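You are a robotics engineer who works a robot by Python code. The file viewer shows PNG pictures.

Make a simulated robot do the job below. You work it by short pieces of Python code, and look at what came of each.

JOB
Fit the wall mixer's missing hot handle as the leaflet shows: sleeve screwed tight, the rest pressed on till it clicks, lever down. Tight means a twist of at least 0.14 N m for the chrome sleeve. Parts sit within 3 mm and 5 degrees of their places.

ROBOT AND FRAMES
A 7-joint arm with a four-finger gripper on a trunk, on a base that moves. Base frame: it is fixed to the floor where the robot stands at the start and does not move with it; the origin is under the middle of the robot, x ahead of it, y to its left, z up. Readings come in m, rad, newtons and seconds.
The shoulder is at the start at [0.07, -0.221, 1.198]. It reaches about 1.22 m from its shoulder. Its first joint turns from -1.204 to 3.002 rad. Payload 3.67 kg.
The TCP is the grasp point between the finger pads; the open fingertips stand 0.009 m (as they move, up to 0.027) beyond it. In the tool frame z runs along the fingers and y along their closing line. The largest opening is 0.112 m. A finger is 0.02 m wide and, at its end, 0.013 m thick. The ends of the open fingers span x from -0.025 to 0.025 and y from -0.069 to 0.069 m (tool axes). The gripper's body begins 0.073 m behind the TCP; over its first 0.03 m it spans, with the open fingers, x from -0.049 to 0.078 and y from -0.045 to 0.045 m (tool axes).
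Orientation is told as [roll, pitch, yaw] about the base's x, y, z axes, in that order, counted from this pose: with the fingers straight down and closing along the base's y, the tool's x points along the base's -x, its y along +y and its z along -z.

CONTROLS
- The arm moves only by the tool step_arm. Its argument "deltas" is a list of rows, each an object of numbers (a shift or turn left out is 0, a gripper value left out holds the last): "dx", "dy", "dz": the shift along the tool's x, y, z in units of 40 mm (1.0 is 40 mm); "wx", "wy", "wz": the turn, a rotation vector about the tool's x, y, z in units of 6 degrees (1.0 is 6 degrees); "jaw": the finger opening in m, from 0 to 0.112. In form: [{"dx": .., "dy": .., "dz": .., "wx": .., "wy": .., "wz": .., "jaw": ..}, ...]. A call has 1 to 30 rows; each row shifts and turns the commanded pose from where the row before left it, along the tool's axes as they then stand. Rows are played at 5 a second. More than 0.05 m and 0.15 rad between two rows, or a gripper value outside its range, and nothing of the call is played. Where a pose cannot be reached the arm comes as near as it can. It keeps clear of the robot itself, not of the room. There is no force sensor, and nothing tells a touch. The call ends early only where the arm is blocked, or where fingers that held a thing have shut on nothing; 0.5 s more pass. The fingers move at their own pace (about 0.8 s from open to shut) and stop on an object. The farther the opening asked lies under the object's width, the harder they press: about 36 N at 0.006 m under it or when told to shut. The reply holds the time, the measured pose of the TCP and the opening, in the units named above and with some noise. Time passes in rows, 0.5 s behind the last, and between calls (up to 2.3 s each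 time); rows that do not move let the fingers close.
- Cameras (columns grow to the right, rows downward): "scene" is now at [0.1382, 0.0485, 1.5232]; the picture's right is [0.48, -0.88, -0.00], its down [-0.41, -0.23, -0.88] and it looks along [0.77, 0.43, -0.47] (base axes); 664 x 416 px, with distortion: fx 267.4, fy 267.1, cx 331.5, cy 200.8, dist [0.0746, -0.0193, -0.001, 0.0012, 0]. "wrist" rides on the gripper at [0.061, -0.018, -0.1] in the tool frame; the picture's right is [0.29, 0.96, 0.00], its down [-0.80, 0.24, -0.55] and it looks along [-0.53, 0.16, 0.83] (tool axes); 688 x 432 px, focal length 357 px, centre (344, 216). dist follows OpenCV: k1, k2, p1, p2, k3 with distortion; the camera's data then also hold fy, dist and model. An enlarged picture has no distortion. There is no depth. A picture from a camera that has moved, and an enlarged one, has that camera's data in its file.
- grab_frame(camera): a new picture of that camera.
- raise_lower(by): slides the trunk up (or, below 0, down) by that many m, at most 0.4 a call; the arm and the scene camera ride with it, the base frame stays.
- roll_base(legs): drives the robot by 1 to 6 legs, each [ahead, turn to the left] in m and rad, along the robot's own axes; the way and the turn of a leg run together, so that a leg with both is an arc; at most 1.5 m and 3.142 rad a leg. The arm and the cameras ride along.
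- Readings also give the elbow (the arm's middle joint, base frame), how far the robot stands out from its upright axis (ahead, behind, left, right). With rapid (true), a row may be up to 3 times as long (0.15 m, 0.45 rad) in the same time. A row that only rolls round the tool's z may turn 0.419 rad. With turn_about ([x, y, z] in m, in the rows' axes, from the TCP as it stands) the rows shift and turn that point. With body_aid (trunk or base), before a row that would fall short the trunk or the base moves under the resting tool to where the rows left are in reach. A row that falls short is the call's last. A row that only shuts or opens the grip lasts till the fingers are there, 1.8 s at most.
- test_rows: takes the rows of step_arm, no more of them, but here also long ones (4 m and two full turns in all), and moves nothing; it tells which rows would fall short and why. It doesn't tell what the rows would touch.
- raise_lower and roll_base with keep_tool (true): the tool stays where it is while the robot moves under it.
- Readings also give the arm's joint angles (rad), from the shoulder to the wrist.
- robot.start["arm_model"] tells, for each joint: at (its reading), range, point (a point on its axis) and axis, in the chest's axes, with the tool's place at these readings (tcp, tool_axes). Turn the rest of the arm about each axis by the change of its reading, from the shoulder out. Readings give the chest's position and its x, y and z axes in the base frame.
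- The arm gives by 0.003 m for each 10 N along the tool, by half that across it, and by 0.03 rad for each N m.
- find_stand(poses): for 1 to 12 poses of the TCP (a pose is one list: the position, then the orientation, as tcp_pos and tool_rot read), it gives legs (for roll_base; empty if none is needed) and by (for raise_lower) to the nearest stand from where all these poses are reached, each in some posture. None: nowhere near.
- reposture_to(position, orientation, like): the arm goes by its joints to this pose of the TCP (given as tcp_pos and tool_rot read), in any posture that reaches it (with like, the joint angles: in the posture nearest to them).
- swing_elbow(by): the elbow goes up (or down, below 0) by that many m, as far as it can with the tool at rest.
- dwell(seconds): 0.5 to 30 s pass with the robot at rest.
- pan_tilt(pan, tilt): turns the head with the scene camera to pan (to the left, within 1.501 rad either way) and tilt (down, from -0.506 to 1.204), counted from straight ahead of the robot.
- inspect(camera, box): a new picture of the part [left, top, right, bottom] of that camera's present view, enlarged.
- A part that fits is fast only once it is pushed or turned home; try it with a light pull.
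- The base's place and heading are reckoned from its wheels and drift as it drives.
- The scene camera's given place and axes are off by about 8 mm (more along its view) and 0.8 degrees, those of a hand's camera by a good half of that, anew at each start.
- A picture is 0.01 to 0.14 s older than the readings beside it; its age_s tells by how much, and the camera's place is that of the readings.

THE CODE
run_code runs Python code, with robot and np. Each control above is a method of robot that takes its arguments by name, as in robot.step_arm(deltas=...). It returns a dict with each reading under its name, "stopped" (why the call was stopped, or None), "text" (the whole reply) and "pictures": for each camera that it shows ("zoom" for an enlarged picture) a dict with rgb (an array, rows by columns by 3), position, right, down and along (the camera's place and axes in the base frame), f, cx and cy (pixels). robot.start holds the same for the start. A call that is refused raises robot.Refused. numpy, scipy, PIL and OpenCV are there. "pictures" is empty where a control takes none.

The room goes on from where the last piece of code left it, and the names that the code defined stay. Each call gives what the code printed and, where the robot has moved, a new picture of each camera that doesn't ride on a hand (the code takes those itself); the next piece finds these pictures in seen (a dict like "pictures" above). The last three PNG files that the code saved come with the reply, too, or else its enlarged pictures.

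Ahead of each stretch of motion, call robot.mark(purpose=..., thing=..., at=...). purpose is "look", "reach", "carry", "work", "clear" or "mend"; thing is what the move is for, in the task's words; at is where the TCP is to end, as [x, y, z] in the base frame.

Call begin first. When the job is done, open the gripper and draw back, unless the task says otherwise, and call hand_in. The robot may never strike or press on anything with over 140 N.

Request:
begin()

```text
The code runs in /workdir/runs/start0.
t: 0.0
tcp_pos: [0.4946, 0.2132, 1.2478]
tool_rot: [0.0, 0.0, -0.001]
grip_width: 0.112
joint angles: [2.833, -0.098, 0.888, 1.84, -0.208, -1.04, 0.984]
elbow: [0.2487, -0.1418, 1.6808]
trunk travel left (down, up): [-0.646, 0.194]
robot x, y, heading: [-0.0007, -0.001, -0.002]
stands out: [0.559, 0.28, 0.3, 0.3]
chest position: [0.0003, 0.0009, 1.1993]
chest axes: [[1.0, 0.0, -0.0001], [0.0, 1.0, 0.0001], [0.0001, -0.0001, 1.0]]
head pan, tilt: [0.504, 0.485]
at 0 s; pictures: scene
```

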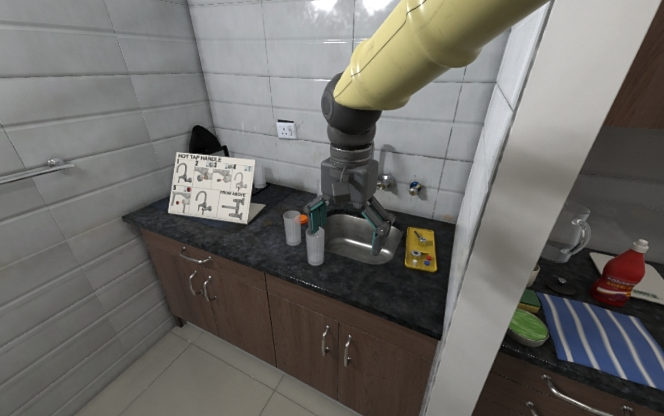

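```python
print(robot.start.keys())
print(robot.start['arm_model'])
import PIL.Image as I
def save(p,name):
    I.fromarray(p['rgb']).save(name)
r=robot.inspect(camera='scene',box=[160,140,270,230])
print(r['text'])
save(r['pictures']['zoom'],'leaf.png')
r=robot.inspect(camera='scene',box=[385,215,460,280])
save(r['pictures']['zoom'],'tray.png')
r=robot.inspect(camera='scene',box=[340,150,450,220])
save(r['pictures']['zoom'],'mix.png')
```

```text
dict_keys(['stopped', 'text', 't', 'tcp_pos', 'tool_rot', 'grip_width', 'joint angles', 'elbow', 'trunk travel left (down, up)', 'robot x, y, heading', 'stands out', 'chest position', 'chest axes', 'head pan, tilt', 'pictures', 'arm_model'])
{'at': [2.83215, -0.09687, 0.8875, 1.83905, -0.20769, -1.04074, 0.98454], 'range': [[-1.15192, 2.96706], [-0.40143, 2.56563], [-2.56563, 2.56563], [0.03491, 2.51327], [-2.86234, 2.86234], [-2.00713, 2.00713], [-3.00197, 3.00197]], 'point': [[0.0699, -0.1361, 0.0001], [0.0699, -0.2214, 0.0001], [0.1171, -0.2063, 0.148], [0.2485, -0.1428, 0.4835], [0.3382, -0.0215, 0.4367], [0.494, 0.213, 0.2716], [0.4941, 0.213, 0.2166]], 'axis': [[0.0, -1.0, 0.0001], [0.9525, 0.0, -0.3044], [0.303, 0.0969, 0.9481], [-0.7573, 0.6284, 0.1778], [0.4775, 0.7186, -0.5056], [0.8329, -0.5534, 0.0002], [0.0001, -0.0001, -1.0]], 'slides': [False, False, False, False, False, False, False], 'tcp': [0.4941, 0.213, 0.0501], 'tool_axes': [[-1.0, 0.0001, -0.0001], [0.0001, 1.0, -0.0001], [0.0001, -0.0001, -1.0]]}
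4.64 times; it has an f, cx and cy of its own
at 0 s; pictures: leaf.png, tray.png, mix.png
```

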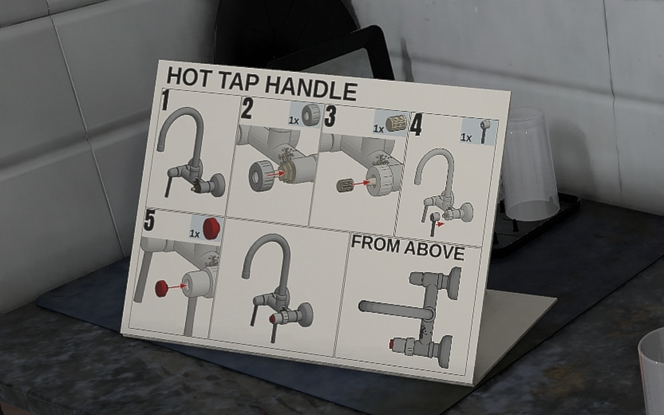

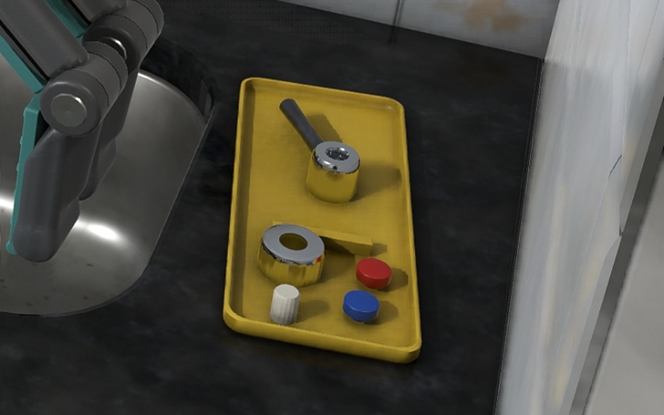

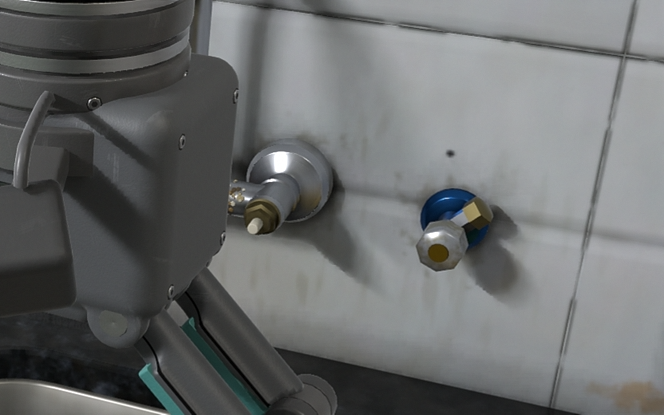

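```python
for i,b in enumerate([[168,150,222,190],[205,155,260,195],[165,180,225,220]]):
    r=robot.inspect(camera='scene',box=b)
    p=r['pictures']['zoom']
    print(r['text'],p['rgb'].shape)
    I.fromarray(p['rgb']).resize((1328,832),I.LANCZOS).save(f'l{i}.png')
print({k:v for k,v in robot.start['pictures']['scene'].items() if k!='rgb'})
print({k:v for k,v in p.items() if k!='rgb'})
```

```text
10.47 times; it has an f, cx and cy of its own (415, 664, 3)
10.41 times; it has an f, cx and cy of its own (415, 664, 3)
10.47 times; it has an f, cx and cy of its own (415, 664, 3)
{'position': array([0.1382, 0.0485, 1.5232]), 'right': array([ 4.835e-01, -8.753e-01, -1.000e-04]), 'down': array([-0.4083, -0.2254, -0.8846]), 'along': array([ 0.7743,  0.4277, -0.4664]), 'f': 267.4, 'cx': 331.5, 'cy': 200.8, 'fy': 267.1, 'dist': array([ 0.0746, -0.0193, -0.001 ,  0.0012,  0.    ]), 'model': 'radial', 'age_s': 0.041}
{'position': array([0.1382, 0.0485, 1.5232]), 'right': array([ 4.835e-01, -8.753e-01, -1.000e-04]), 'down': array([-0.4083, -0.2254, -0.8846]), 'along': array([ 0.7743,  0.4277, -0.4664]), 'f': 2799.5, 'cx': 1735.8, 'cy': 215.5, 'age_s': 0.041}
at 0 s; pictures: l0.png, l1.png, l2.png
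```

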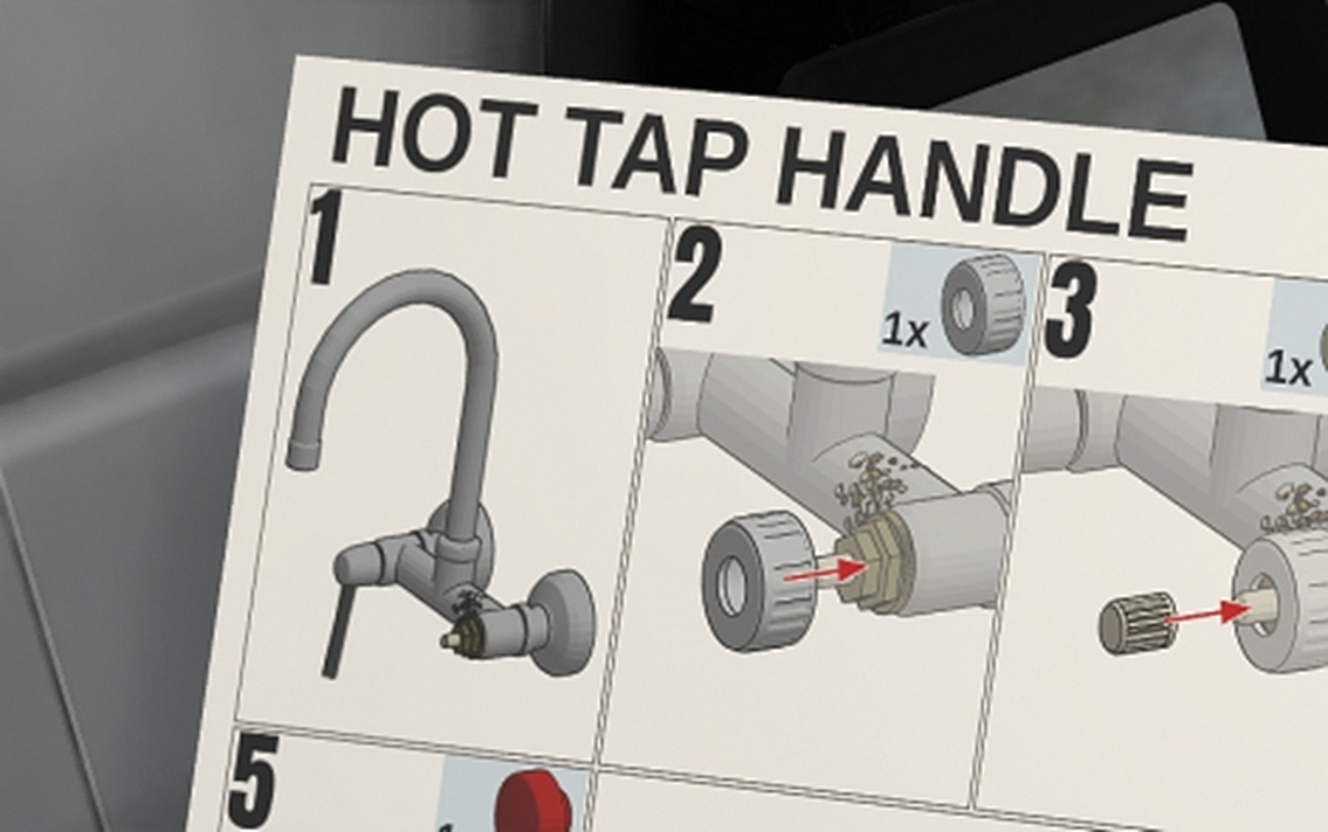

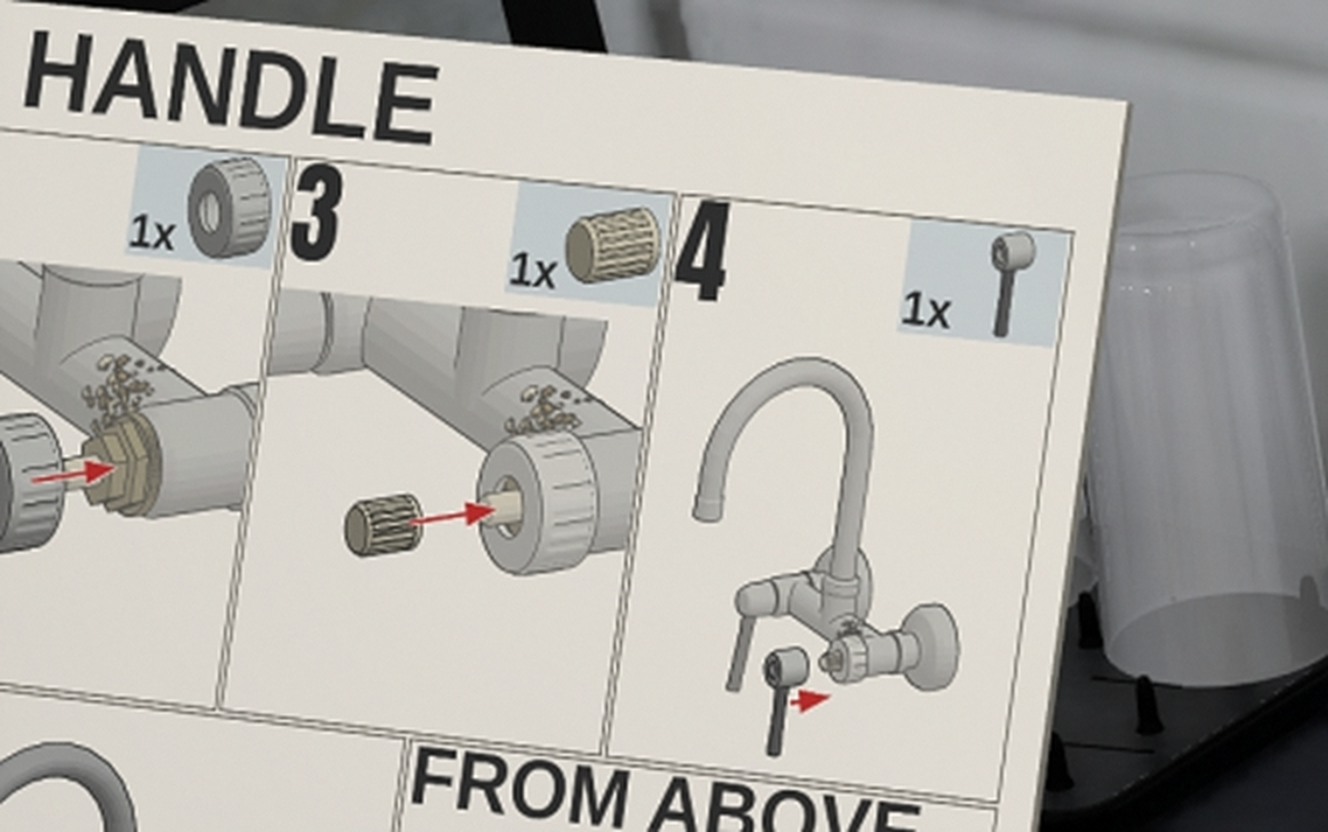

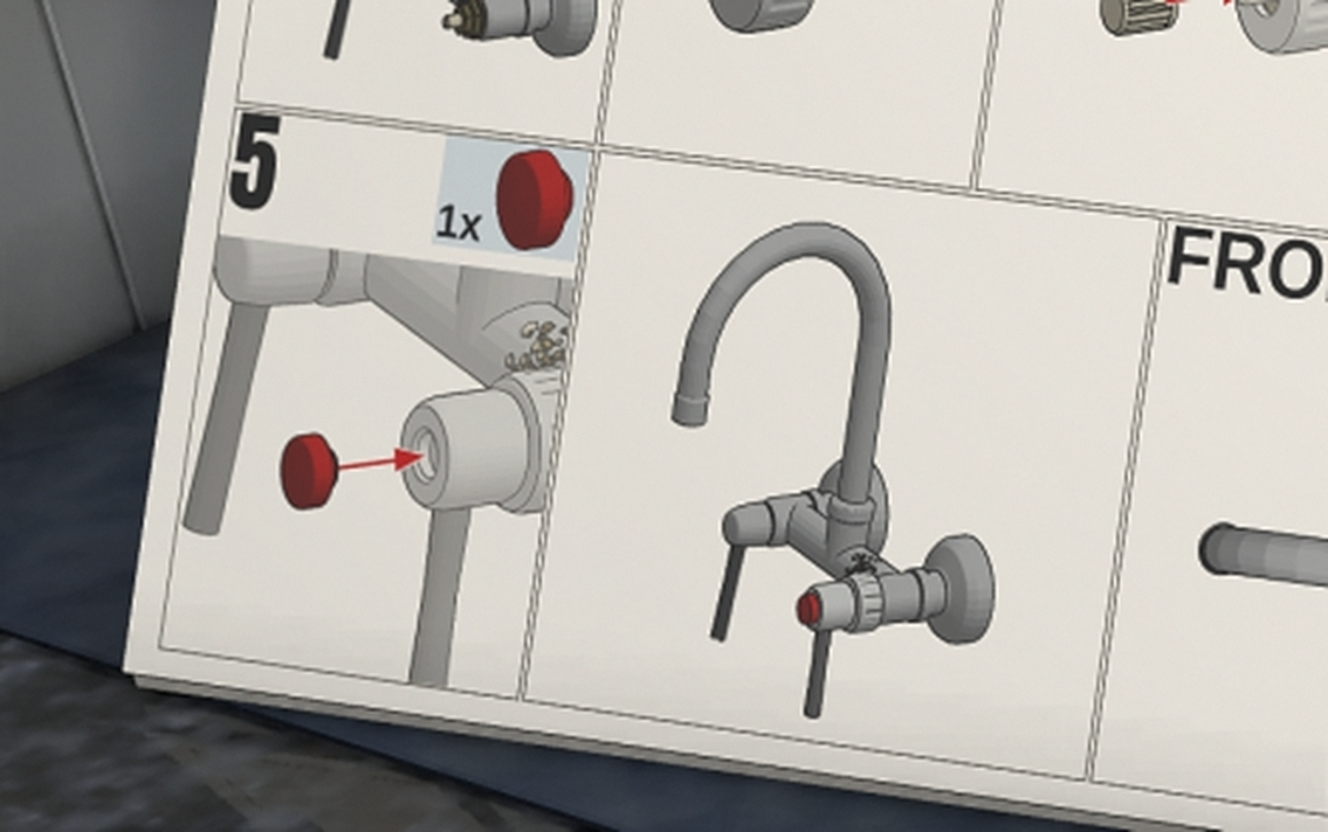

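```python
r=robot.grab_frame(camera='wrist')
w0=r['pictures']['wrist']
save(w0,'w0.png')
print({k:v for k,v in w0.items() if k!='rgb'})
r=robot.inspect(camera='scene',box=[205,185,260,225])
p=r['pictures']['zoom']
I.fromarray(p['rgb']).resize((1328,832),I.LANCZOS).save(f'l3.png')
```

```text
{'position': array([0.4321, 0.1952, 1.3478]), 'right': array([-2.872e-01,  9.578e-01, -6.000e-04]), 'down': array([0.7973, 0.2394, 0.5542]), 'along': array([ 0.531 ,  0.1586, -0.8324]), 'f': 357.1, 'cx': 344.0, 'cy': 216.0, 'age_s': 0.046}
at 0 s; pictures: w0.png, l3.png
```

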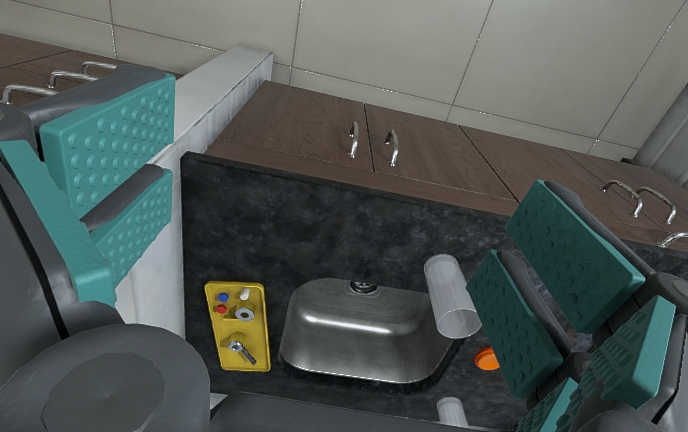

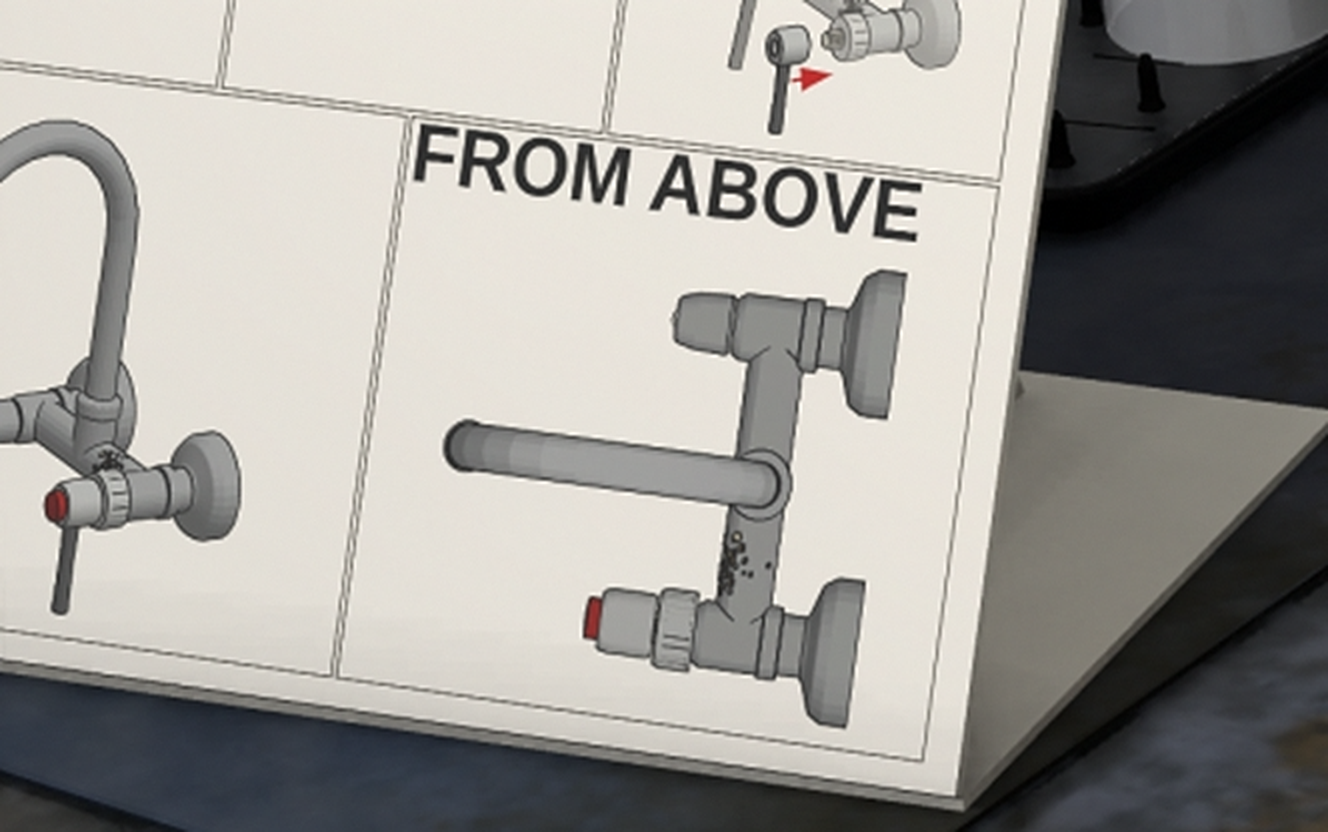

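```python
import cv2
from scipy.spatial.transform import Rotation as Rot
def zoom(cam,box,name=None,scale=2):
    r=robot.inspect(camera=cam,box=[int(round(b)) for b in box])
    p=r['pictures']['zoom']
    p['rd']={k:v for k,v in r.items() if k not in('pictures',)}
    if name:
        h,w=p['rgb'].shape[:2]
        I.fromarray(p['rgb']).resize((w*scale,h*scale),I.BICUBIC).save(name)
    return p
def ray(p,u,v):
    if 'dist' in p:
        K=np.array([[p['f'],0,p['cx']],[0,p.get('fy',p['f']),p['cy']],[0,0,1]])
        x,y=cv2.undistortPoints(np.array([[[u,v]]],float),K,np.array(p['dist']))[0,0]
    else:
        x=(u-p['cx'])/p['f'];y=(v-p['cy'])/p['f']
    d=np.array(p['along'])+x*np.array(p['right'])+y*np.array(p['down'])
    return np.array(p['position']),d/np.linalg.norm(d)
def proj(p,X):
    d=np.array(X)-p['position']
    x,y,z=d@p['right'],d@p['down'],d@p['along']
    if 'dist' in p:
        K=np.array([[p['f'],0,p['cx']],[0,p.get('fy',p['f']),p['cy']],[0,0,1]])
        return cv2.projectPoints(np.array([[x,y,z]]),np.zeros(3),np.zeros(3),K,np.array(p['dist']))[0][0,0]
    return np.array([p['cx']+p['f']*x/z,p['cy']+p['f']*y/z])
def tri(*rs):
    A=np.zeros((3,3));b=np.zeros(3)
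    for o,d in rs:
        M=np.eye(3)-np.outer(d,d);A+=M;b+=M@o
    X=np.linalg.solve(A,b)
    return X,[float(np.linalg.norm((np.eye(3)-np.outer(d,d))@(X-o))) for o,d in rs]
def onz(r,z):
    o,d=r;return o+d*(z-o[2])/d[2]
np.set_printoptions(precision=4,suppress=True)
ts=zoom('scene',[390,224,455,276],'ts.png')
tw=zoom('wrist',[180,275,300,378],'tw.png')
print(ts['f'],tw['f'],tw['rgb'].shape)
```

```text
2144.4 1497.7 (432, 688, 3)
at 0 s; pictures: ts.png, tw.png
```

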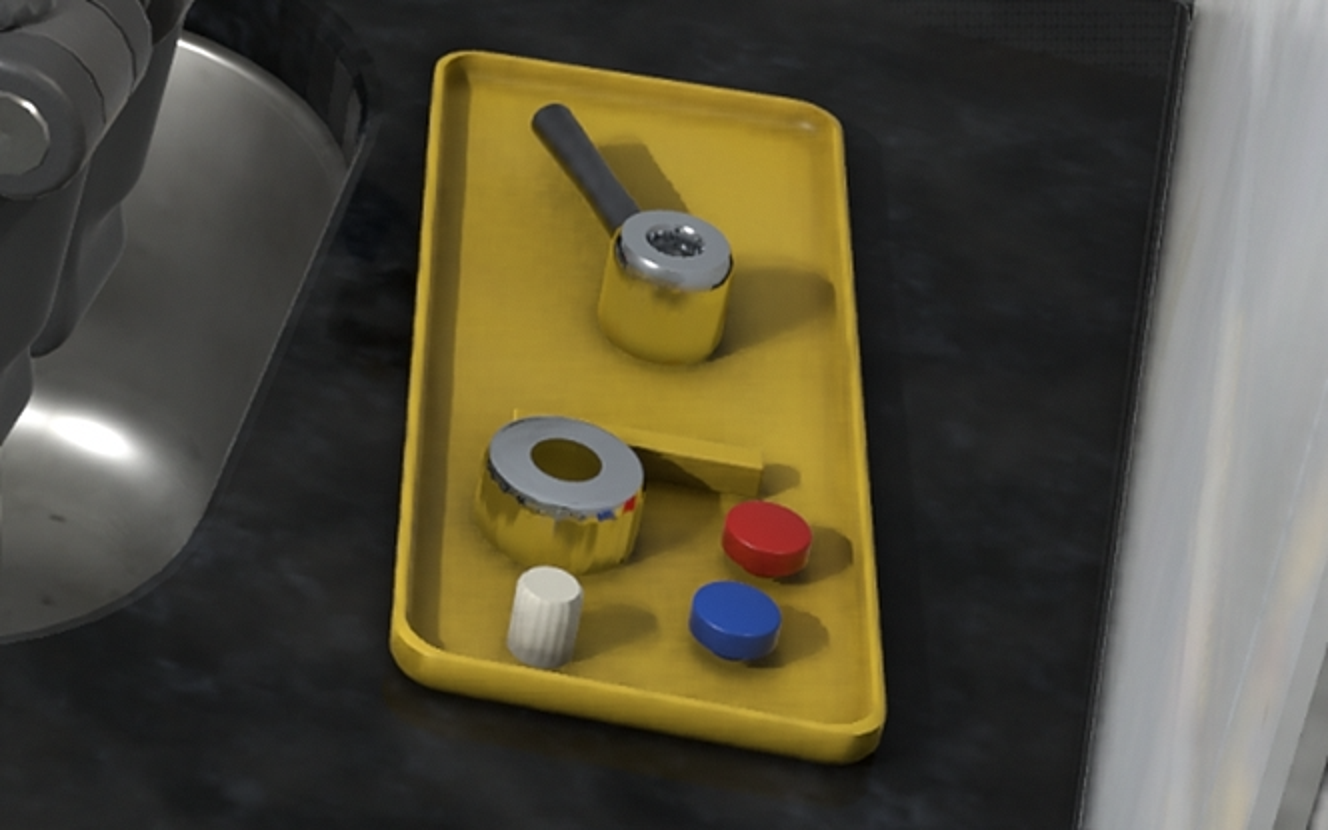

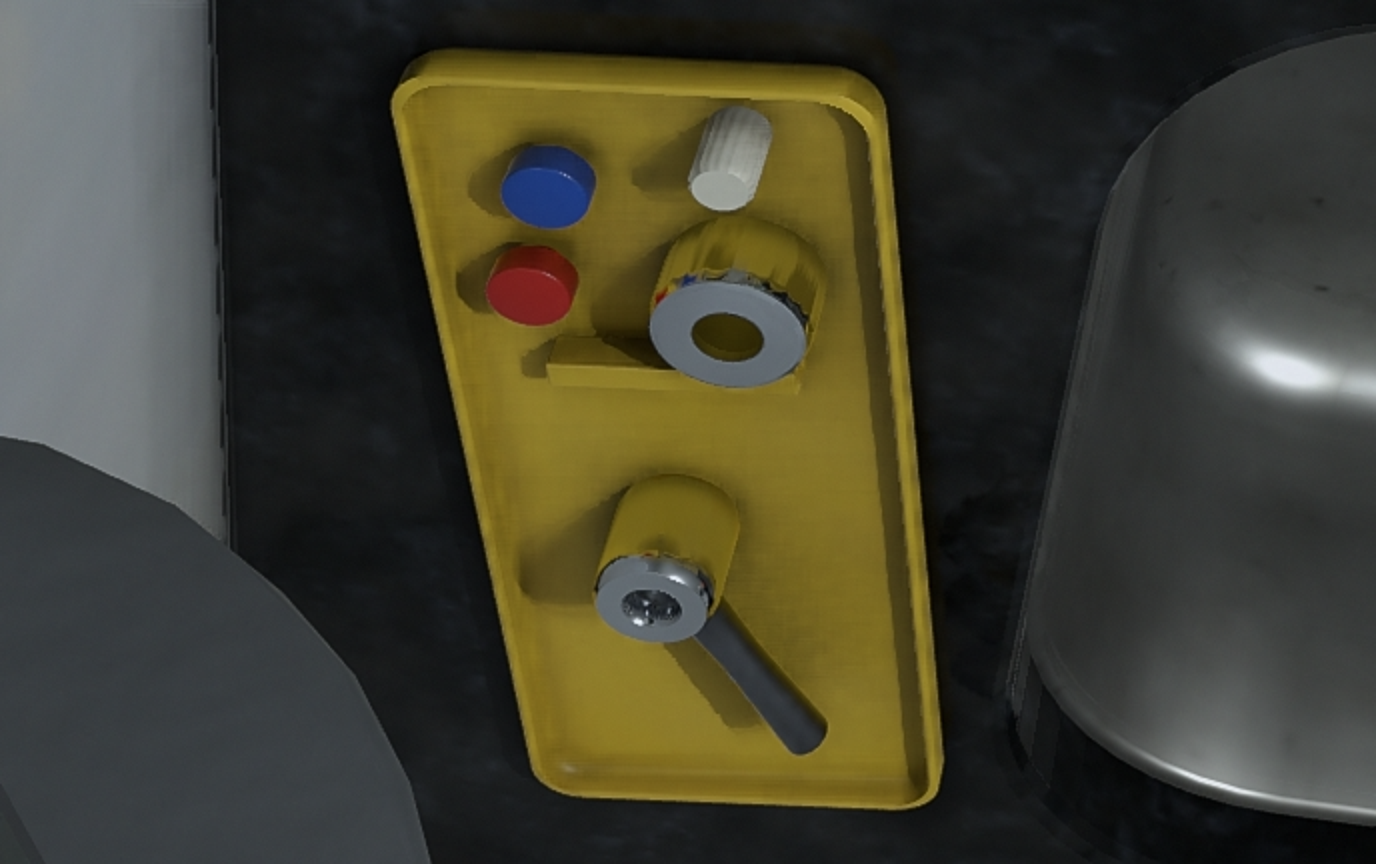

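```python
pts={'sleeve':((566,461),(728,335)),'ins':((549,584),(720,190)),'red':((767,526),(530,294)),'blue':((735,607),(546,195)),'hub':((675,241),(652,605)),'lever':((549,113),(811,742)),
'trayc1':((445,60),(930,798)),'trayc2':((828,110),(548,783)),'trayc3':((873,728),(403,90)),'trayc4':((405,640),(868,108)),'rib':((762,451),(549,385))}
P0={}
for k,(a,b) in pts.items():
    X,e=tri(ray(ts,a[0]/2,a[1]/2),ray(tw,b[0]/2,b[1]/2));P0[k]=X
    print(k,X,np.round(e,4))
s0=robot.start['pictures']['scene']
I.fromarray(s0['rgb']).resize((1992,1248),I.BICUBIC).save('s0.png')
```

```text
sleeve [1.044  0.1656 0.8448] [0.003 0.003]
ins [0.9895 0.1571 0.8491] [0.0027 0.0027]
red [1.0455 0.1169 0.8428] [0.0031 0.0031]
blue [1.0081 0.1173 0.8446] [0.0026 0.0026]
hub [1.1396 0.1613 0.8544] [0.0042 0.0042]
lever [1.2169 0.2104 0.834 ] [0.0049 0.0049]
trayc1 [1.2563 0.2485 0.8183] [0.006 0.006]
trayc2 [1.2575 0.1412 0.8339] [0.0051 0.0051]
trayc3 [0.9878 0.081  0.8395] [0.0031 0.0031]
trayc4 [0.9738 0.1854 0.8307] [0.0016 0.0016]
rib [1.0818 0.1245 0.8386] [0.0039 0.0039]
at 0 s; pictures: s0.png
```

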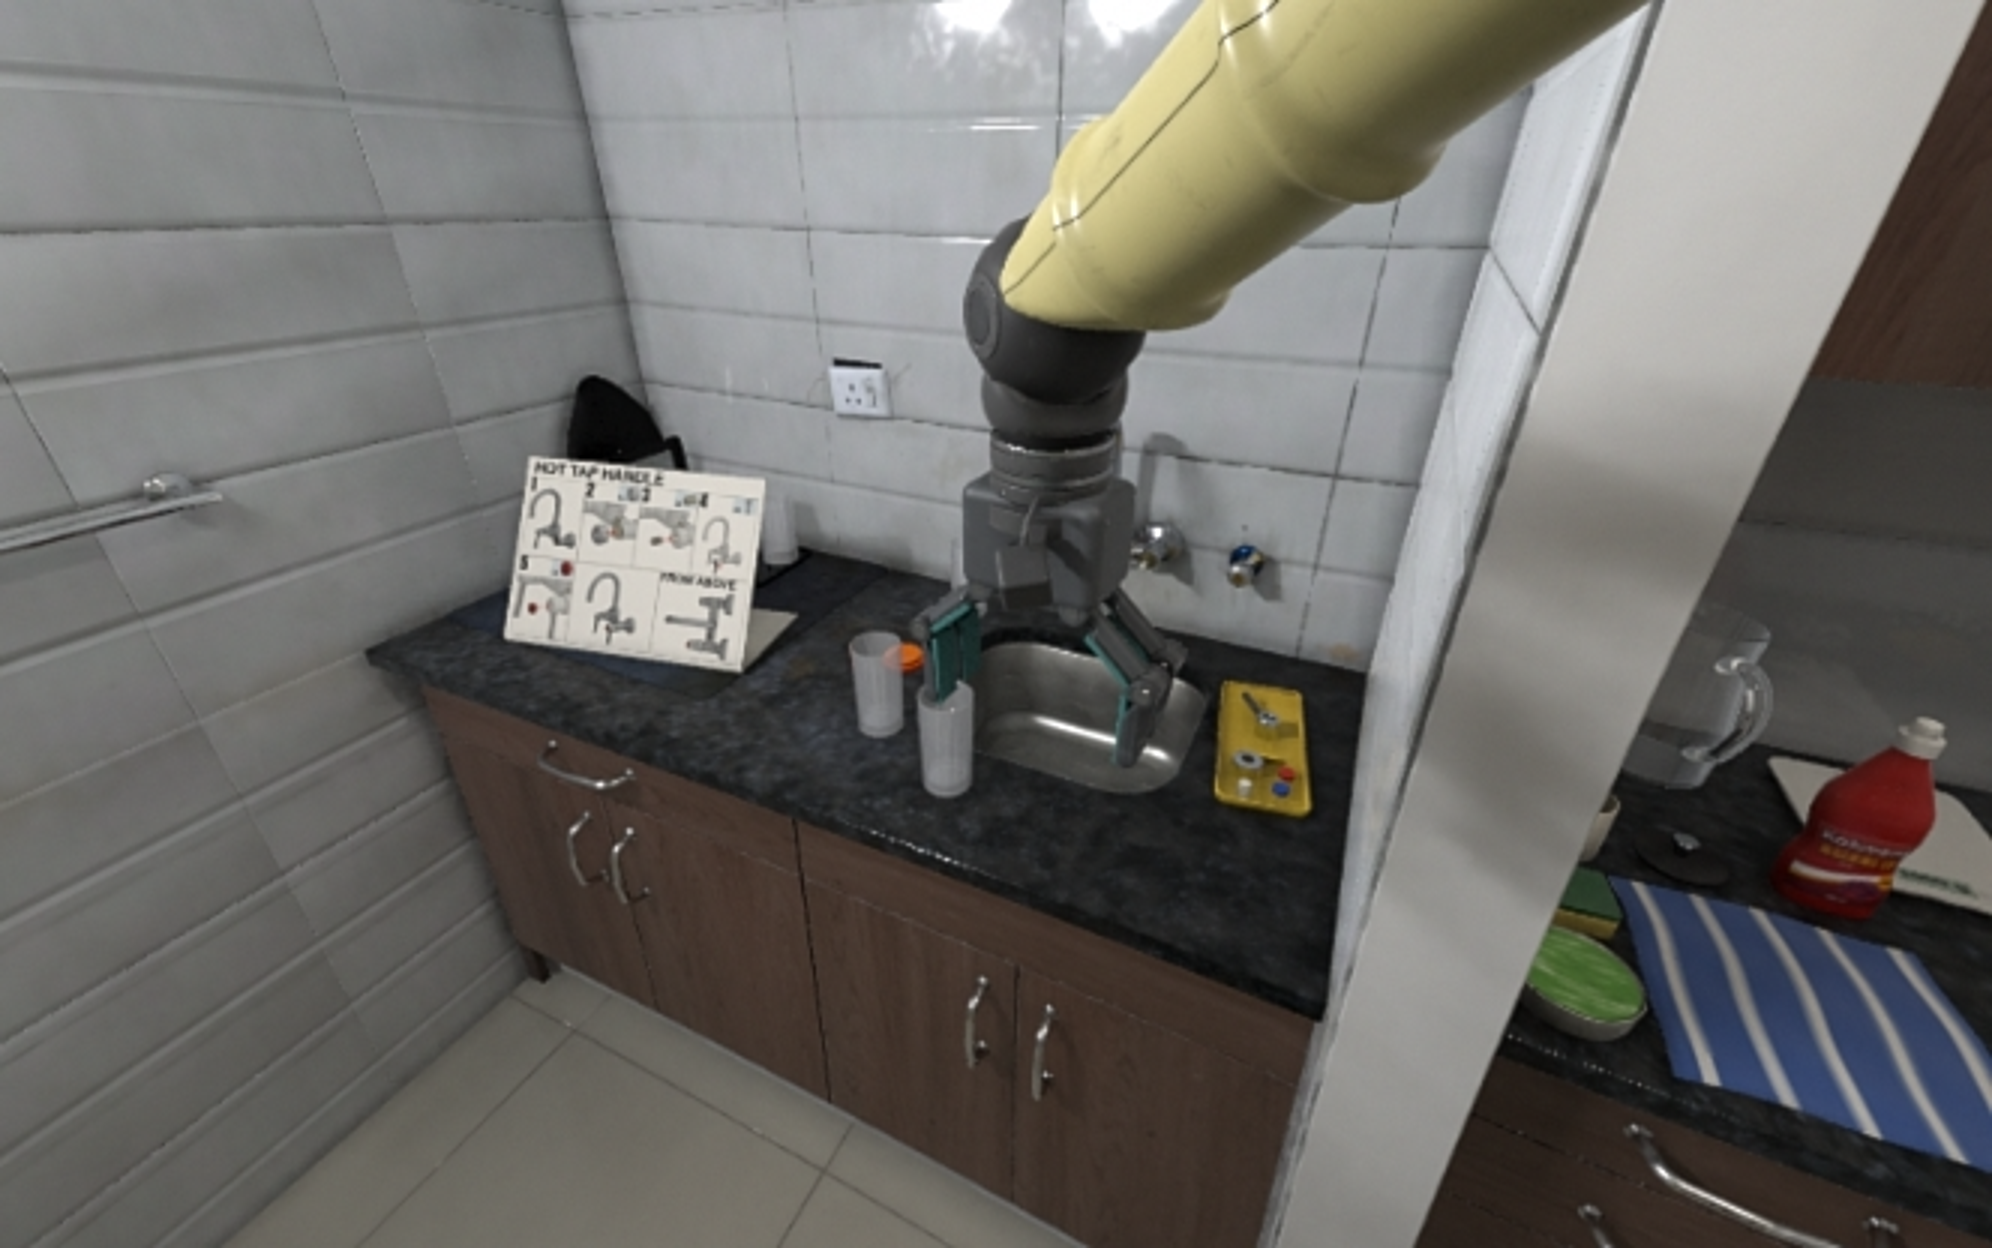

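```python
zc=0.82
for k,(u,v) in {'front L':(368,655),'front R':(1325,1012),'back R':(1366,672),'back L':(805,548),'back mid':(1195,635),'cup1':(946,785),'cup2':(881,725),'sinkR':(1205,700),'sinkFR':(1140,793),'part. R counter edge':(1500,1035)}.items():
    print(k,onz(ray(s0,u/3,v/3),zc))
for k,(u,v) in {'floor cab L':(545,985),'floor cab':(1140,1248),'tile a':(575,1030),'tile b':(822,1172),'tile c':(780,1248),'tile d':(355,1248),'wall a':(515,990),'wall b':(225,1245)}.items():
    print(k,onz(ray(s0,u/3,v/3),0))
I.fromarray(w0['rgb']).resize((2064,1296),I.BICUBIC).save('w0.png')
```

```text
front L [0.653  1.4935 0.82  ]
front R [0.731  0.0212 0.82  ]
back R [1.3826 0.061  0.82  ]
back L [1.3282 1.1708 0.82  ]
back mid [1.3673 0.3299 0.82  ]
cup1 [0.8257 0.5009 0.82  ]
cup2 [0.8908 0.6528 0.82  ]
sinkR [1.1814 0.2597 0.82  ]
sinkFR [0.9343 0.2741 0.82  ]
part. R counter edge [ 0.7871 -0.1179  0.82  ]
floor cab L [0.6976 1.4378 0.    ]
floor cab [0.8531 0.1811 0.    ]
tile a [0.6614 1.293  0.    ]
tile b [0.6925 0.6928 0.    ]
tile c [0.5777 0.681  0.    ]
tile d [0.2681 1.272  0.    ]
wall a [0.6619 1.4819 0.    ]
wall b [0.1764 1.456  0.    ]
at 0 s; pictures: none, as the robot has not moved
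```

View /workdir/runs/start0/w0.png

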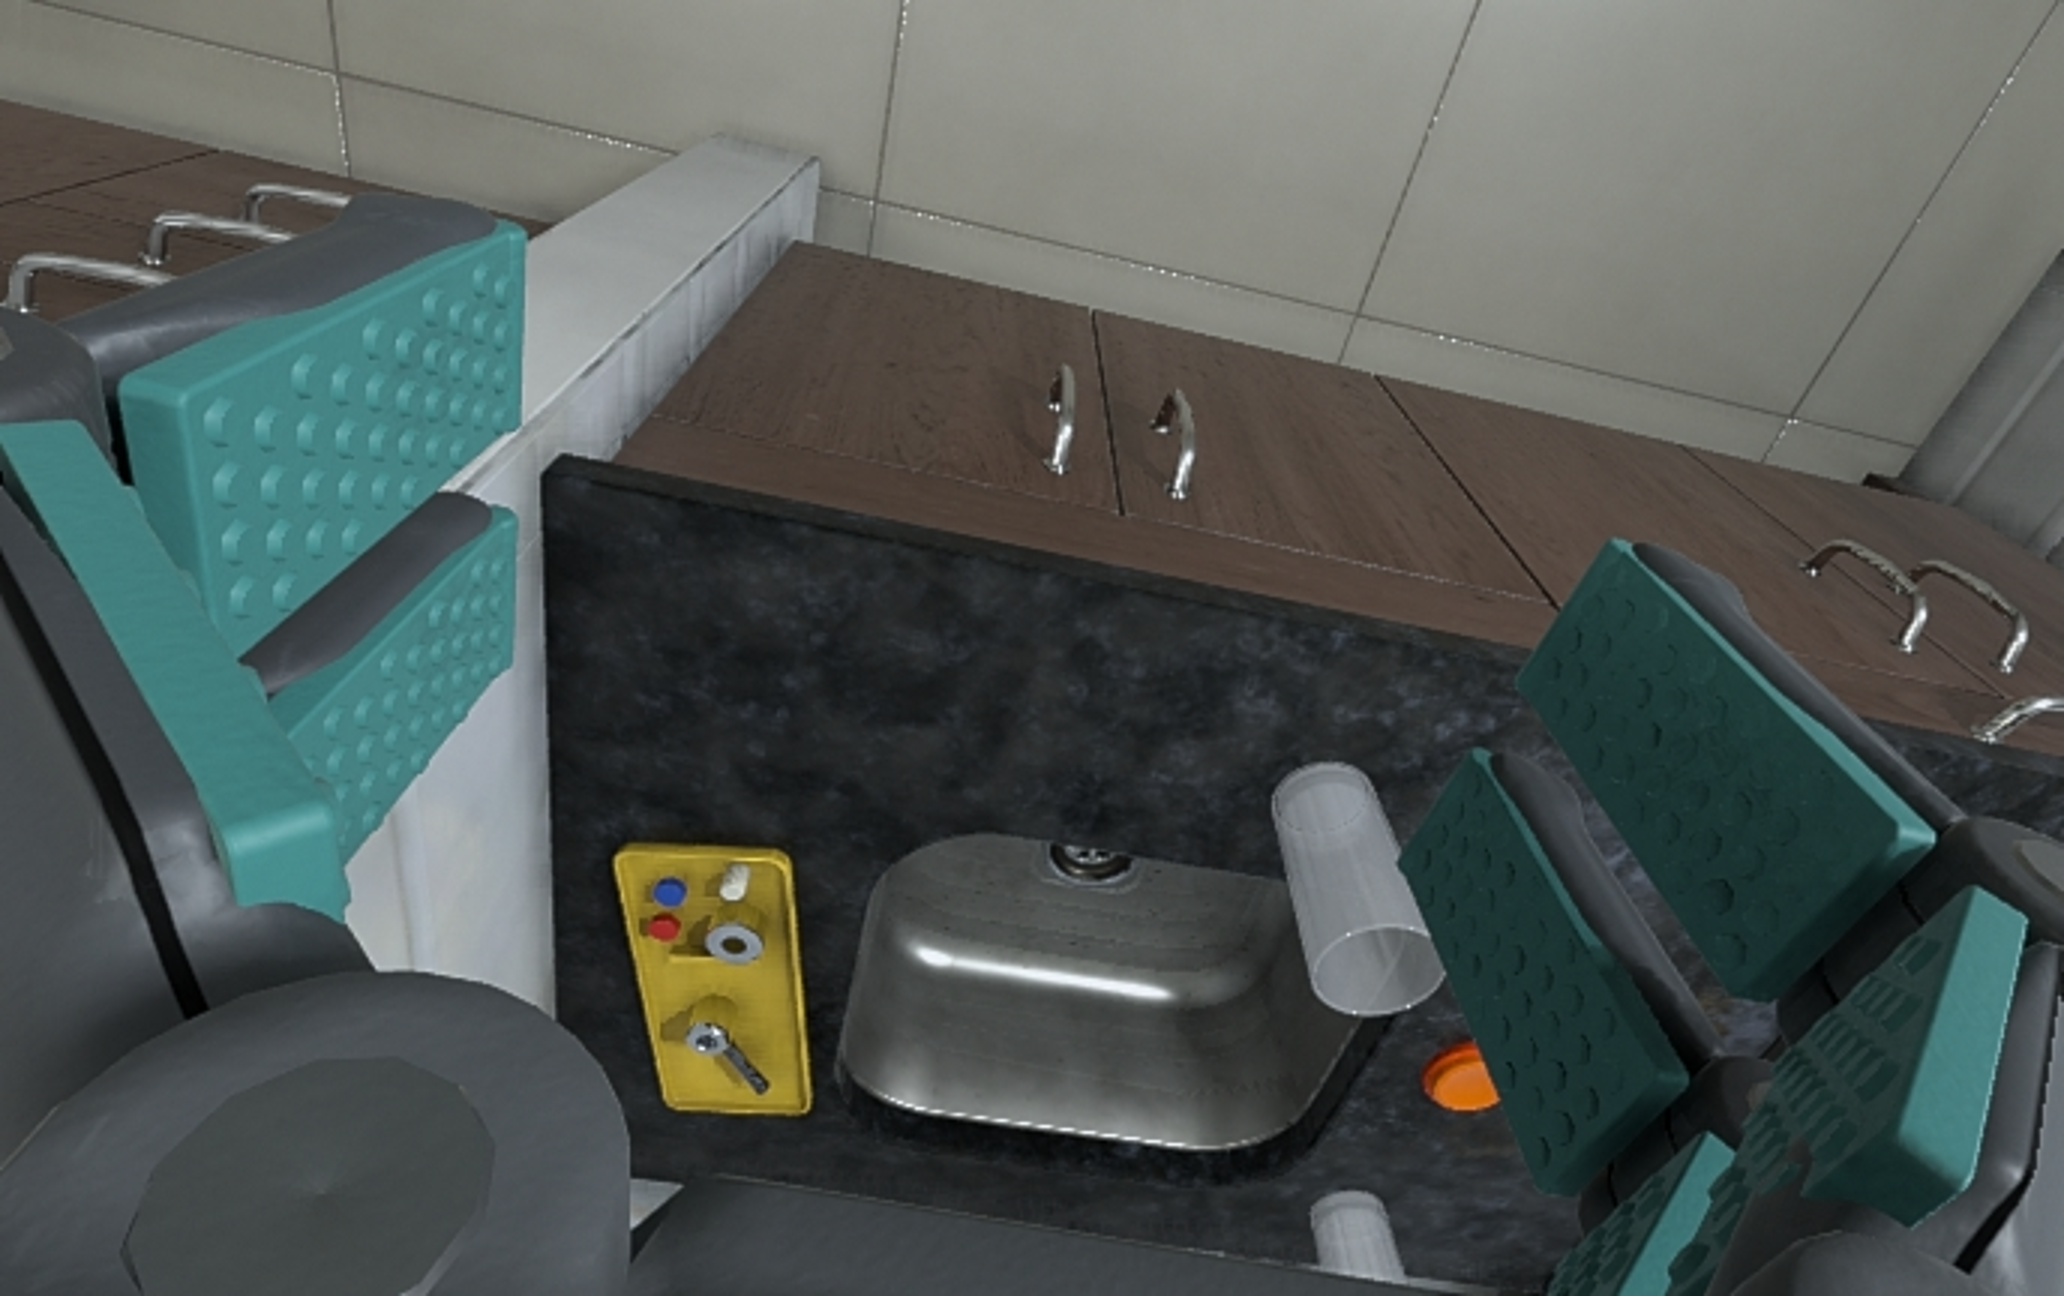

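```python
rs=[robot.grab_frame(camera='wrist') for i in range(6)]
print(rs[0].keys()); print(rs[0]['text'])
for r in rs: print(r.get('tcp_pos'),r.get('tool_rot'),r['pictures']['wrist']['position'],r['pictures']['wrist']['along'])
rs=[robot.grab_frame(camera='scene') for i in range(3)]
for r in rs: print(r['pictures']['scene']['position'],r['pictures']['scene']['along'])
o,d=ray(s0,1158/3,545/3)
print(o+d*(1.365-o[0])/d[0])
o,d=ray(s0,1246/3,560/3)
print(o+d*(1.37-o[0])/d[0])
for k,(u,v) in {'part1':(820,160),'part2':(718,135),'tile':(875,202),'tile2':(1357,315),'tile3':(1790,420)}.items(): print(k,onz(ray(w0,u/3,v/3),0))
for k,(u,v) in {'cfR':(545,478),'cfL':(1520,665),'cup':(1325,800),'cup3':(1345,1205)}.items(): print(k,onz(ray(w0,u/3,v/3),0.82))
print(robot.test_rows(deltas=[{'dz':0.1}]))
```

```text
dict_keys(['stopped', 'text', 'taken', 'pictures'])
taken
None None [0.4321 0.1952 1.3478] [ 0.531   0.1586 -0.8324]
None None [0.4321 0.1952 1.3478] [ 0.531   0.1586 -0.8324]
None None [0.4321 0.1952 1.3478] [ 0.531   0.1586 -0.8324]
None None [0.4321 0.1952 1.3478] [ 0.531   0.1586 -0.8324]
None None [0.4321 0.1952 1.3478] [ 0.531   0.1586 -0.8324]
None None [0.4321 0.1952 1.3478] [ 0.531   0.1586 -0.8324]
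[0.1382 0.0485 1.5232] [ 0.7743  0.4277 -0.4664]
[0.1382 0.0485 1.5232] [ 0.7743  0.4277 -0.4664]
[0.1382 0.0485 1.5232] [ 0.7743  0.4277 -0.4664]
[1.365  0.4107 0.9743]
[1.37   0.2665 0.9762]
part1 [0.7112 0.0213 0.    ]
part2 [ 0.7187 -0.0955  0.    ]
tile [0.7379 0.092  0.    ]
tile2 [0.6951 0.6979 0.    ]
tile3 [0.6562 1.3085 0.    ]
cfR [0.739  0.0146 0.82  ]
cfL [0.6966 0.5787 0.82  ]
cup [0.828  0.5134 0.82  ]
cup3 [1.2674 0.7409 0.82  ]
{'stopped': None, 'text': 'every row is in reach', 'every row is in reach': '', 'pictures': {}}
at 0 s; pictures: scene
```

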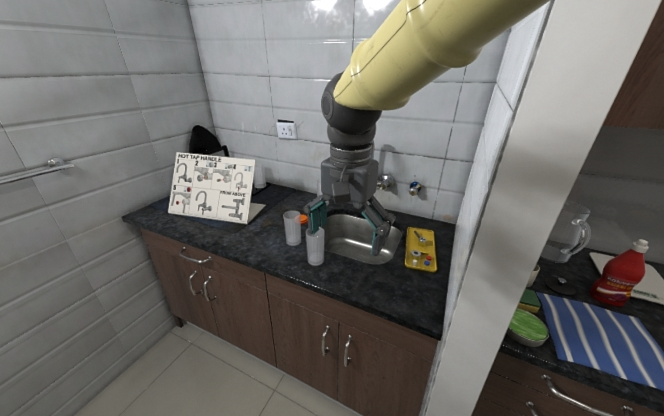

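```python
AM=robot.start['arm_model']
q0=np.array(AM['at']);QR=np.array(AM['range']);PT=np.array(AM['point']);AX=np.array(AM['axis']);AX/=np.linalg.norm(AX,axis=1)[:,None]
R0=np.diag([-1.,1,-1])
def fk(q):
    R=np.eye(3);t=np.zeros(3);pts=[];axs=[]
    for i in range(7):
        p=R@PT[i]+t;a=R@AX[i];pts.append(p);axs.append(a)
        Ri=Rot.from_rotvec(a*(q[i]-q0[i])).as_matrix()
        R=Ri@R;t=Ri@(t-p)+p
    return R@np.array(AM['tcp'])+t,R@R0,np.array(pts),np.array(axs)
def ik(q,p,R,n=60):
    q=q.copy()
    for _ in range(n):
        pc,Rc,pts,axs=fk(q)
        e=np.r_[p-pc,Rot.from_matrix(R@Rc.T).as_rotvec()*0.3]
        if np.linalg.norm(e)<1e-5:break
        J=np.vstack([np.cross(axs,pc-pts).T,axs.T*0.3])
        dq=J.T@np.linalg.solve(J@J.T+1e-4*np.eye(6),e)
        q=np.clip(q+dq*min(1,0.2/np.abs(dq).max()),QR[:,0],QR[:,1])
    return q,np.linalg.norm(e)
def Rz(a):return Rot.from_euler('z',a).as_matrix()
def Ry(a):return Rot.from_euler('y',a).as_matrix()
def Rx(a):return Rot.from_euler('x',a).as_matrix()
def rpy2R(r):return Rot.from_euler('xyz',r).as_matrix()@R0
def R2rpy(R):return Rot.from_matrix(R@R0.T).as_euler('xyz')
def path(q,base,zc,poses):
    Rb=Rz(base[2]);tb=np.array([base[0],base[1],zc]);out=[]
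    for p,R in poses:
        p=Rb.T@(np.array(p)-tb);R=Rb.T@R
        pa,Ra,_,_=fk(q);rv=Rot.from_matrix(R@Ra.T).as_rotvec();em=0
        for s in np.linspace(0,1,25)[1:]:
            q,e=ik(q,pa+s*(p-pa),Rot.from_rotvec(rv*s).as_matrix()@Ra);em=max(e,em)
        pts=fk(q)[2]@Rb.T+tb
        print(np.round(q,2),'err %.3f'%em,'elbow',np.round(pts[3],2))
    return q
WY=0.063
RH=Rz(WY)@Ry(-np.pi/2)@R0   # horizontal, camera below
print(RH)
for base in [(0.26,0.55,0.0),(0.26,0.6,0.3),(0.25,0.7,0.3),(0.25,0.7,0.0)]:
    print(base)
    path(q0,base,1.199,[((1.044,0.166,0.95),Rz(0.3)@R0),((1.044,0.166,0.85),Rz(0.3)@R0),((1.044,0.166,0.95),Rz(0.3)@R0),((1.15,0.40,0.98),RH),((1.25,0.40,0.98),RH)])
```

```text
[[-0.    -0.063  0.998]
 [-0.     0.998  0.063]
 [-1.     0.    -0.   ]]
(0.26, 0.55, 0.0)
[ 2.31  0.56  0.26  1.65 -0.81 -0.84  0.06] err 0.000 elbow [0.68 0.06 1.47]
[ 2.16  0.54  0.26  1.62 -0.84 -0.71  0.08] err 0.000 elbow [0.72 0.07 1.42]
[ 2.31  0.56  0.26  1.65 -0.81 -0.84  0.06] err 0.000 elbow [0.68 0.06 1.47]
[ 2.1  -0.38 -0.2   1.9   0.17  1.32  0.33] err 0.000 elbow [0.77 0.52 1.41]
[ 2.02 -0.34 -0.24  1.64  0.14  1.14  0.3 ] err 0.000 elbow [0.79 0.49 1.38]
(0.26, 0.6, 0.3)
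[ 2.68  0.89 -0.19  1.75 -0.93 -0.85  0.03] err 0.000 elbow [0.68 0.07 1.47]
[ 2.48  0.92 -0.13  1.72 -0.98 -0.71  0.07] err 0.000 elbow [0.73 0.08 1.42]
[ 2.68  0.89 -0.19  1.75 -0.93 -0.85  0.04] err 0.000 elbow [0.68 0.07 1.47]
[ 2.13  0.1  -0.31  2.06 -0.02  1.49  0.21] err 0.000 elbow [0.85 0.48 1.44]
[ 2.08  0.12 -0.31  1.82 -0.02  1.3   0.22] err 0.000 elbow [0.86 0.48 1.42]
(0.25, 0.7, 0.3)
[ 2.75  1.01 -0.25  1.61 -0.95 -0.94 -0.12] err 0.000 elbow [0.64 0.12 1.44]
[ 2.54  1.06 -0.17  1.58 -1.   -0.82 -0.1 ] err 0.000 elbow [0.68 0.12 1.38]
[ 2.75  1.01 -0.25  1.61 -0.95 -0.95 -0.12] err 0.000 elbow [0.64 0.12 1.44]
[ 2.21  0.45 -0.29  2.   -0.29  1.43  0.02] err 0.000 elbow [0.83 0.4  1.45]
[ 2.14  0.44 -0.24  1.76 -0.27  1.25  0.07] err 0.000 elbow [0.84 0.41 1.42]
(0.25, 0.7, 0.0)
[ 2.29  0.73  0.23  1.48 -0.83 -0.95 -0.17] err 0.000 elbow [0.64 0.14 1.43]
[ 2.13  0.72  0.25  1.45 -0.84 -0.82 -0.16] err 0.000 elbow [0.68 0.14 1.38]
[ 2.29  0.73  0.23  1.48 -0.83 -0.95 -0.17] err 0.000 elbow [0.64 0.14 1.43]
[ 2.12  0.11 -0.09  1.87 -0.21  1.33  0.07] err 0.000 elbow [0.78 0.42 1.44]
[ 2.04  0.1  -0.07  1.61 -0.2   1.15  0.1 ] err 0.000 elbow [0.8  0.42 1.4 ]
at 0 s; pictures: none, as the robot has not moved
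```

```python
robot.mark(purpose='look',thing='floor on the way to the wall mixer',at=[0.4946,0.2132,1.2478])
r=robot.pan_tilt(pan=1.3,tilt=0.85)
print(r['text'])
s1=r['pictures'].get('scene')
```

```text
t: 1.5
tcp_pos: [0.4946, 0.2132, 1.2478]
tool_rot: [0.0, 0.0, -0.001]
grip_width: 0.112
joint angles: [2.833, -0.098, 0.888, 1.84, -0.208, -1.04, 0.984]
elbow: [0.2487, -0.1418, 1.6808]
trunk travel left (down, up): [-0.646, 0.194]
robot x, y, heading: [-0.0007, -0.001, -0.002]
stands out: [0.559, 0.28, 0.3, 0.3]
chest position: [0.0003, 0.0009, 1.1993]
chest axes: [[1.0, 0.0, -0.0001], [0.0, 1.0, 0.0001], [0.0001, -0.0001, 1.0]]
head pan, tilt: [1.299, 0.85]
at 2 s; pictures: scene
```

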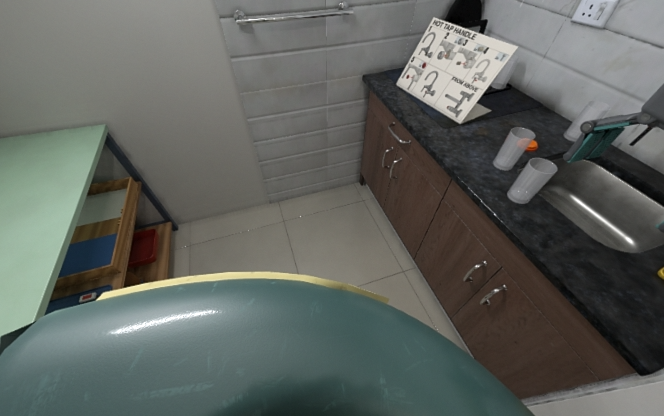

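```python
print('leg',onz(ray(s1,174,229),0),'shelf',onz(ray(s1,170,278),0.1))
for z in(0.75,0.8,0.85,0.9):print(z,onz(ray(s1,106,125),z),onz(ray(s1,35,320),z))
print('floor near',onz(ray(s1,260,272),0),onz(ray(s1,390,298),0),onz(ray(s1,470,355),0))
```

```text
Traceback (most recent call last):
  File "code10", line 1, in <module>
    print('leg',onz(ray(s1,174,229),0),'shelf',onz(ray(s1,170,278),0.1))
                    ~~~^^^^^^^^^^^^
  File "code4", line 12, in ray
    if 'dist' in p:
       ^^^^^^^^^^^
TypeError: argument of type 'NoneType' is not iterable
at 2 s; pictures: none, as the robot has not moved
```

```python
s1=robot.grab_frame(camera='scene')['pictures']['scene']
print('leg',onz(ray(s1,174,229),0),'shelf',onz(ray(s1,170,278),0.1))
for z in(0.75,0.8,0.85,0.9):print(z,onz(ray(s1,106,125),z),onz(ray(s1,35,320),z))
print('floor near',onz(ray(s1,260,272),0),onz(ray(s1,390,298),0),onz(ray(s1,470,355),0))
```

```text
leg [-0.6517  1.3807  0.    ] shelf [-0.5889  0.9551  0.1   ]
0.75 [-0.6333  1.4362  0.75  ] [-0.5844  0.5205  0.75  ]
0.8 [-0.5855  1.3446  0.8   ] [-0.5399  0.4908  0.8   ]
0.85 [-0.5377  1.2529  0.85  ] [-0.4954  0.4611  0.85  ]
0.9 [-0.4899  1.1613  0.9   ] [-0.4509  0.4314  0.9   ]
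floor near [-0.1384  0.9102  0.    ] [0.5437 0.5587 0.    ] [0.7984 0.2107 0.    ]
at 2 s; pictures: none, as the robot has not moved
```

```python
robot.mark(purpose='reach',thing='chrome sleeve',at=[0.673,1.048,1.248])
r=robot.roll_base(legs=[[0,1.55],[0.42,0],[0.41,-1.3]])
print(r['text'])
robot.mark(purpose='look',thing='wall mixer and tray of parts',at=list(r['tcp_pos']))
r=robot.pan_tilt(pan=-0.66,tilt=0.6)
print(r['text'])
last=r
```

```text
t: 11.1
tcp_pos: [0.6714, 1.0418, 1.2475]
tool_rot: [0.0, -0.001, 0.255]
grip_width: 0.112
joint angles: [2.833, -0.098, 0.887, 1.84, -0.206, -1.04, 0.984]
elbow: [0.5227, 0.6352, 1.6839]
trunk travel left (down, up): [-0.646, 0.194]
robot x, y, heading: [0.2468, 0.7102, 0.257]
stands out: [0.559, 0.28, 0.3, 0.3]
chest position: [0.2462, 0.7109, 1.1982]
chest axes: [[0.9676, 0.2523, 0.0001], [-0.2523, 0.9676, -0.0001], [-0.0001, 0.0001, 1.0]]
head pan, tilt: [1.299, 0.85]
cut short: leg 3
t: 13.4
tcp_pos: [0.6719, 1.0413, 1.2475]
tool_rot: [0.0, -0.001, 0.255]
grip_width: 0.112
joint angles: [2.833, -0.098, 0.887, 1.84, -0.206, -1.04, 0.984]
elbow: [0.5227, 0.6352, 1.6839]
trunk travel left (down, up): [-0.646, 0.194]
robot x, y, heading: [0.2467, 0.7101, 0.257]
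stands out: [0.559, 0.28, 0.3, 0.3]
chest position: [0.2464, 0.7108, 1.1982]
chest axes: [[0.9678, 0.2517, -0.0001], [-0.2517, 0.9678, 0.0001], [0.0001, 0.0, 1.0]]
head pan, tilt: [-0.66, 0.6]
at 13 s; pictures: scene
```

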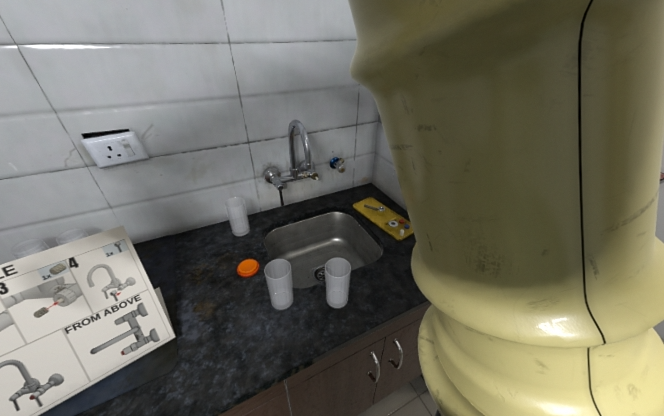

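```python
s2=robot.grab_frame(camera='scene')['pictures']['scene']
m2=zoom('scene',[250,112,355,212],'m2.png')
v2=zoom('scene',[288,160,338,192],'v2.png')
t2=zoom('scene',[348,192,420,244],'t2.png')
print(s2['position'])
```

```text
[0.3853 0.6852 1.5118]
at 13 s; pictures: m2.png, v2.png, t2.png
```

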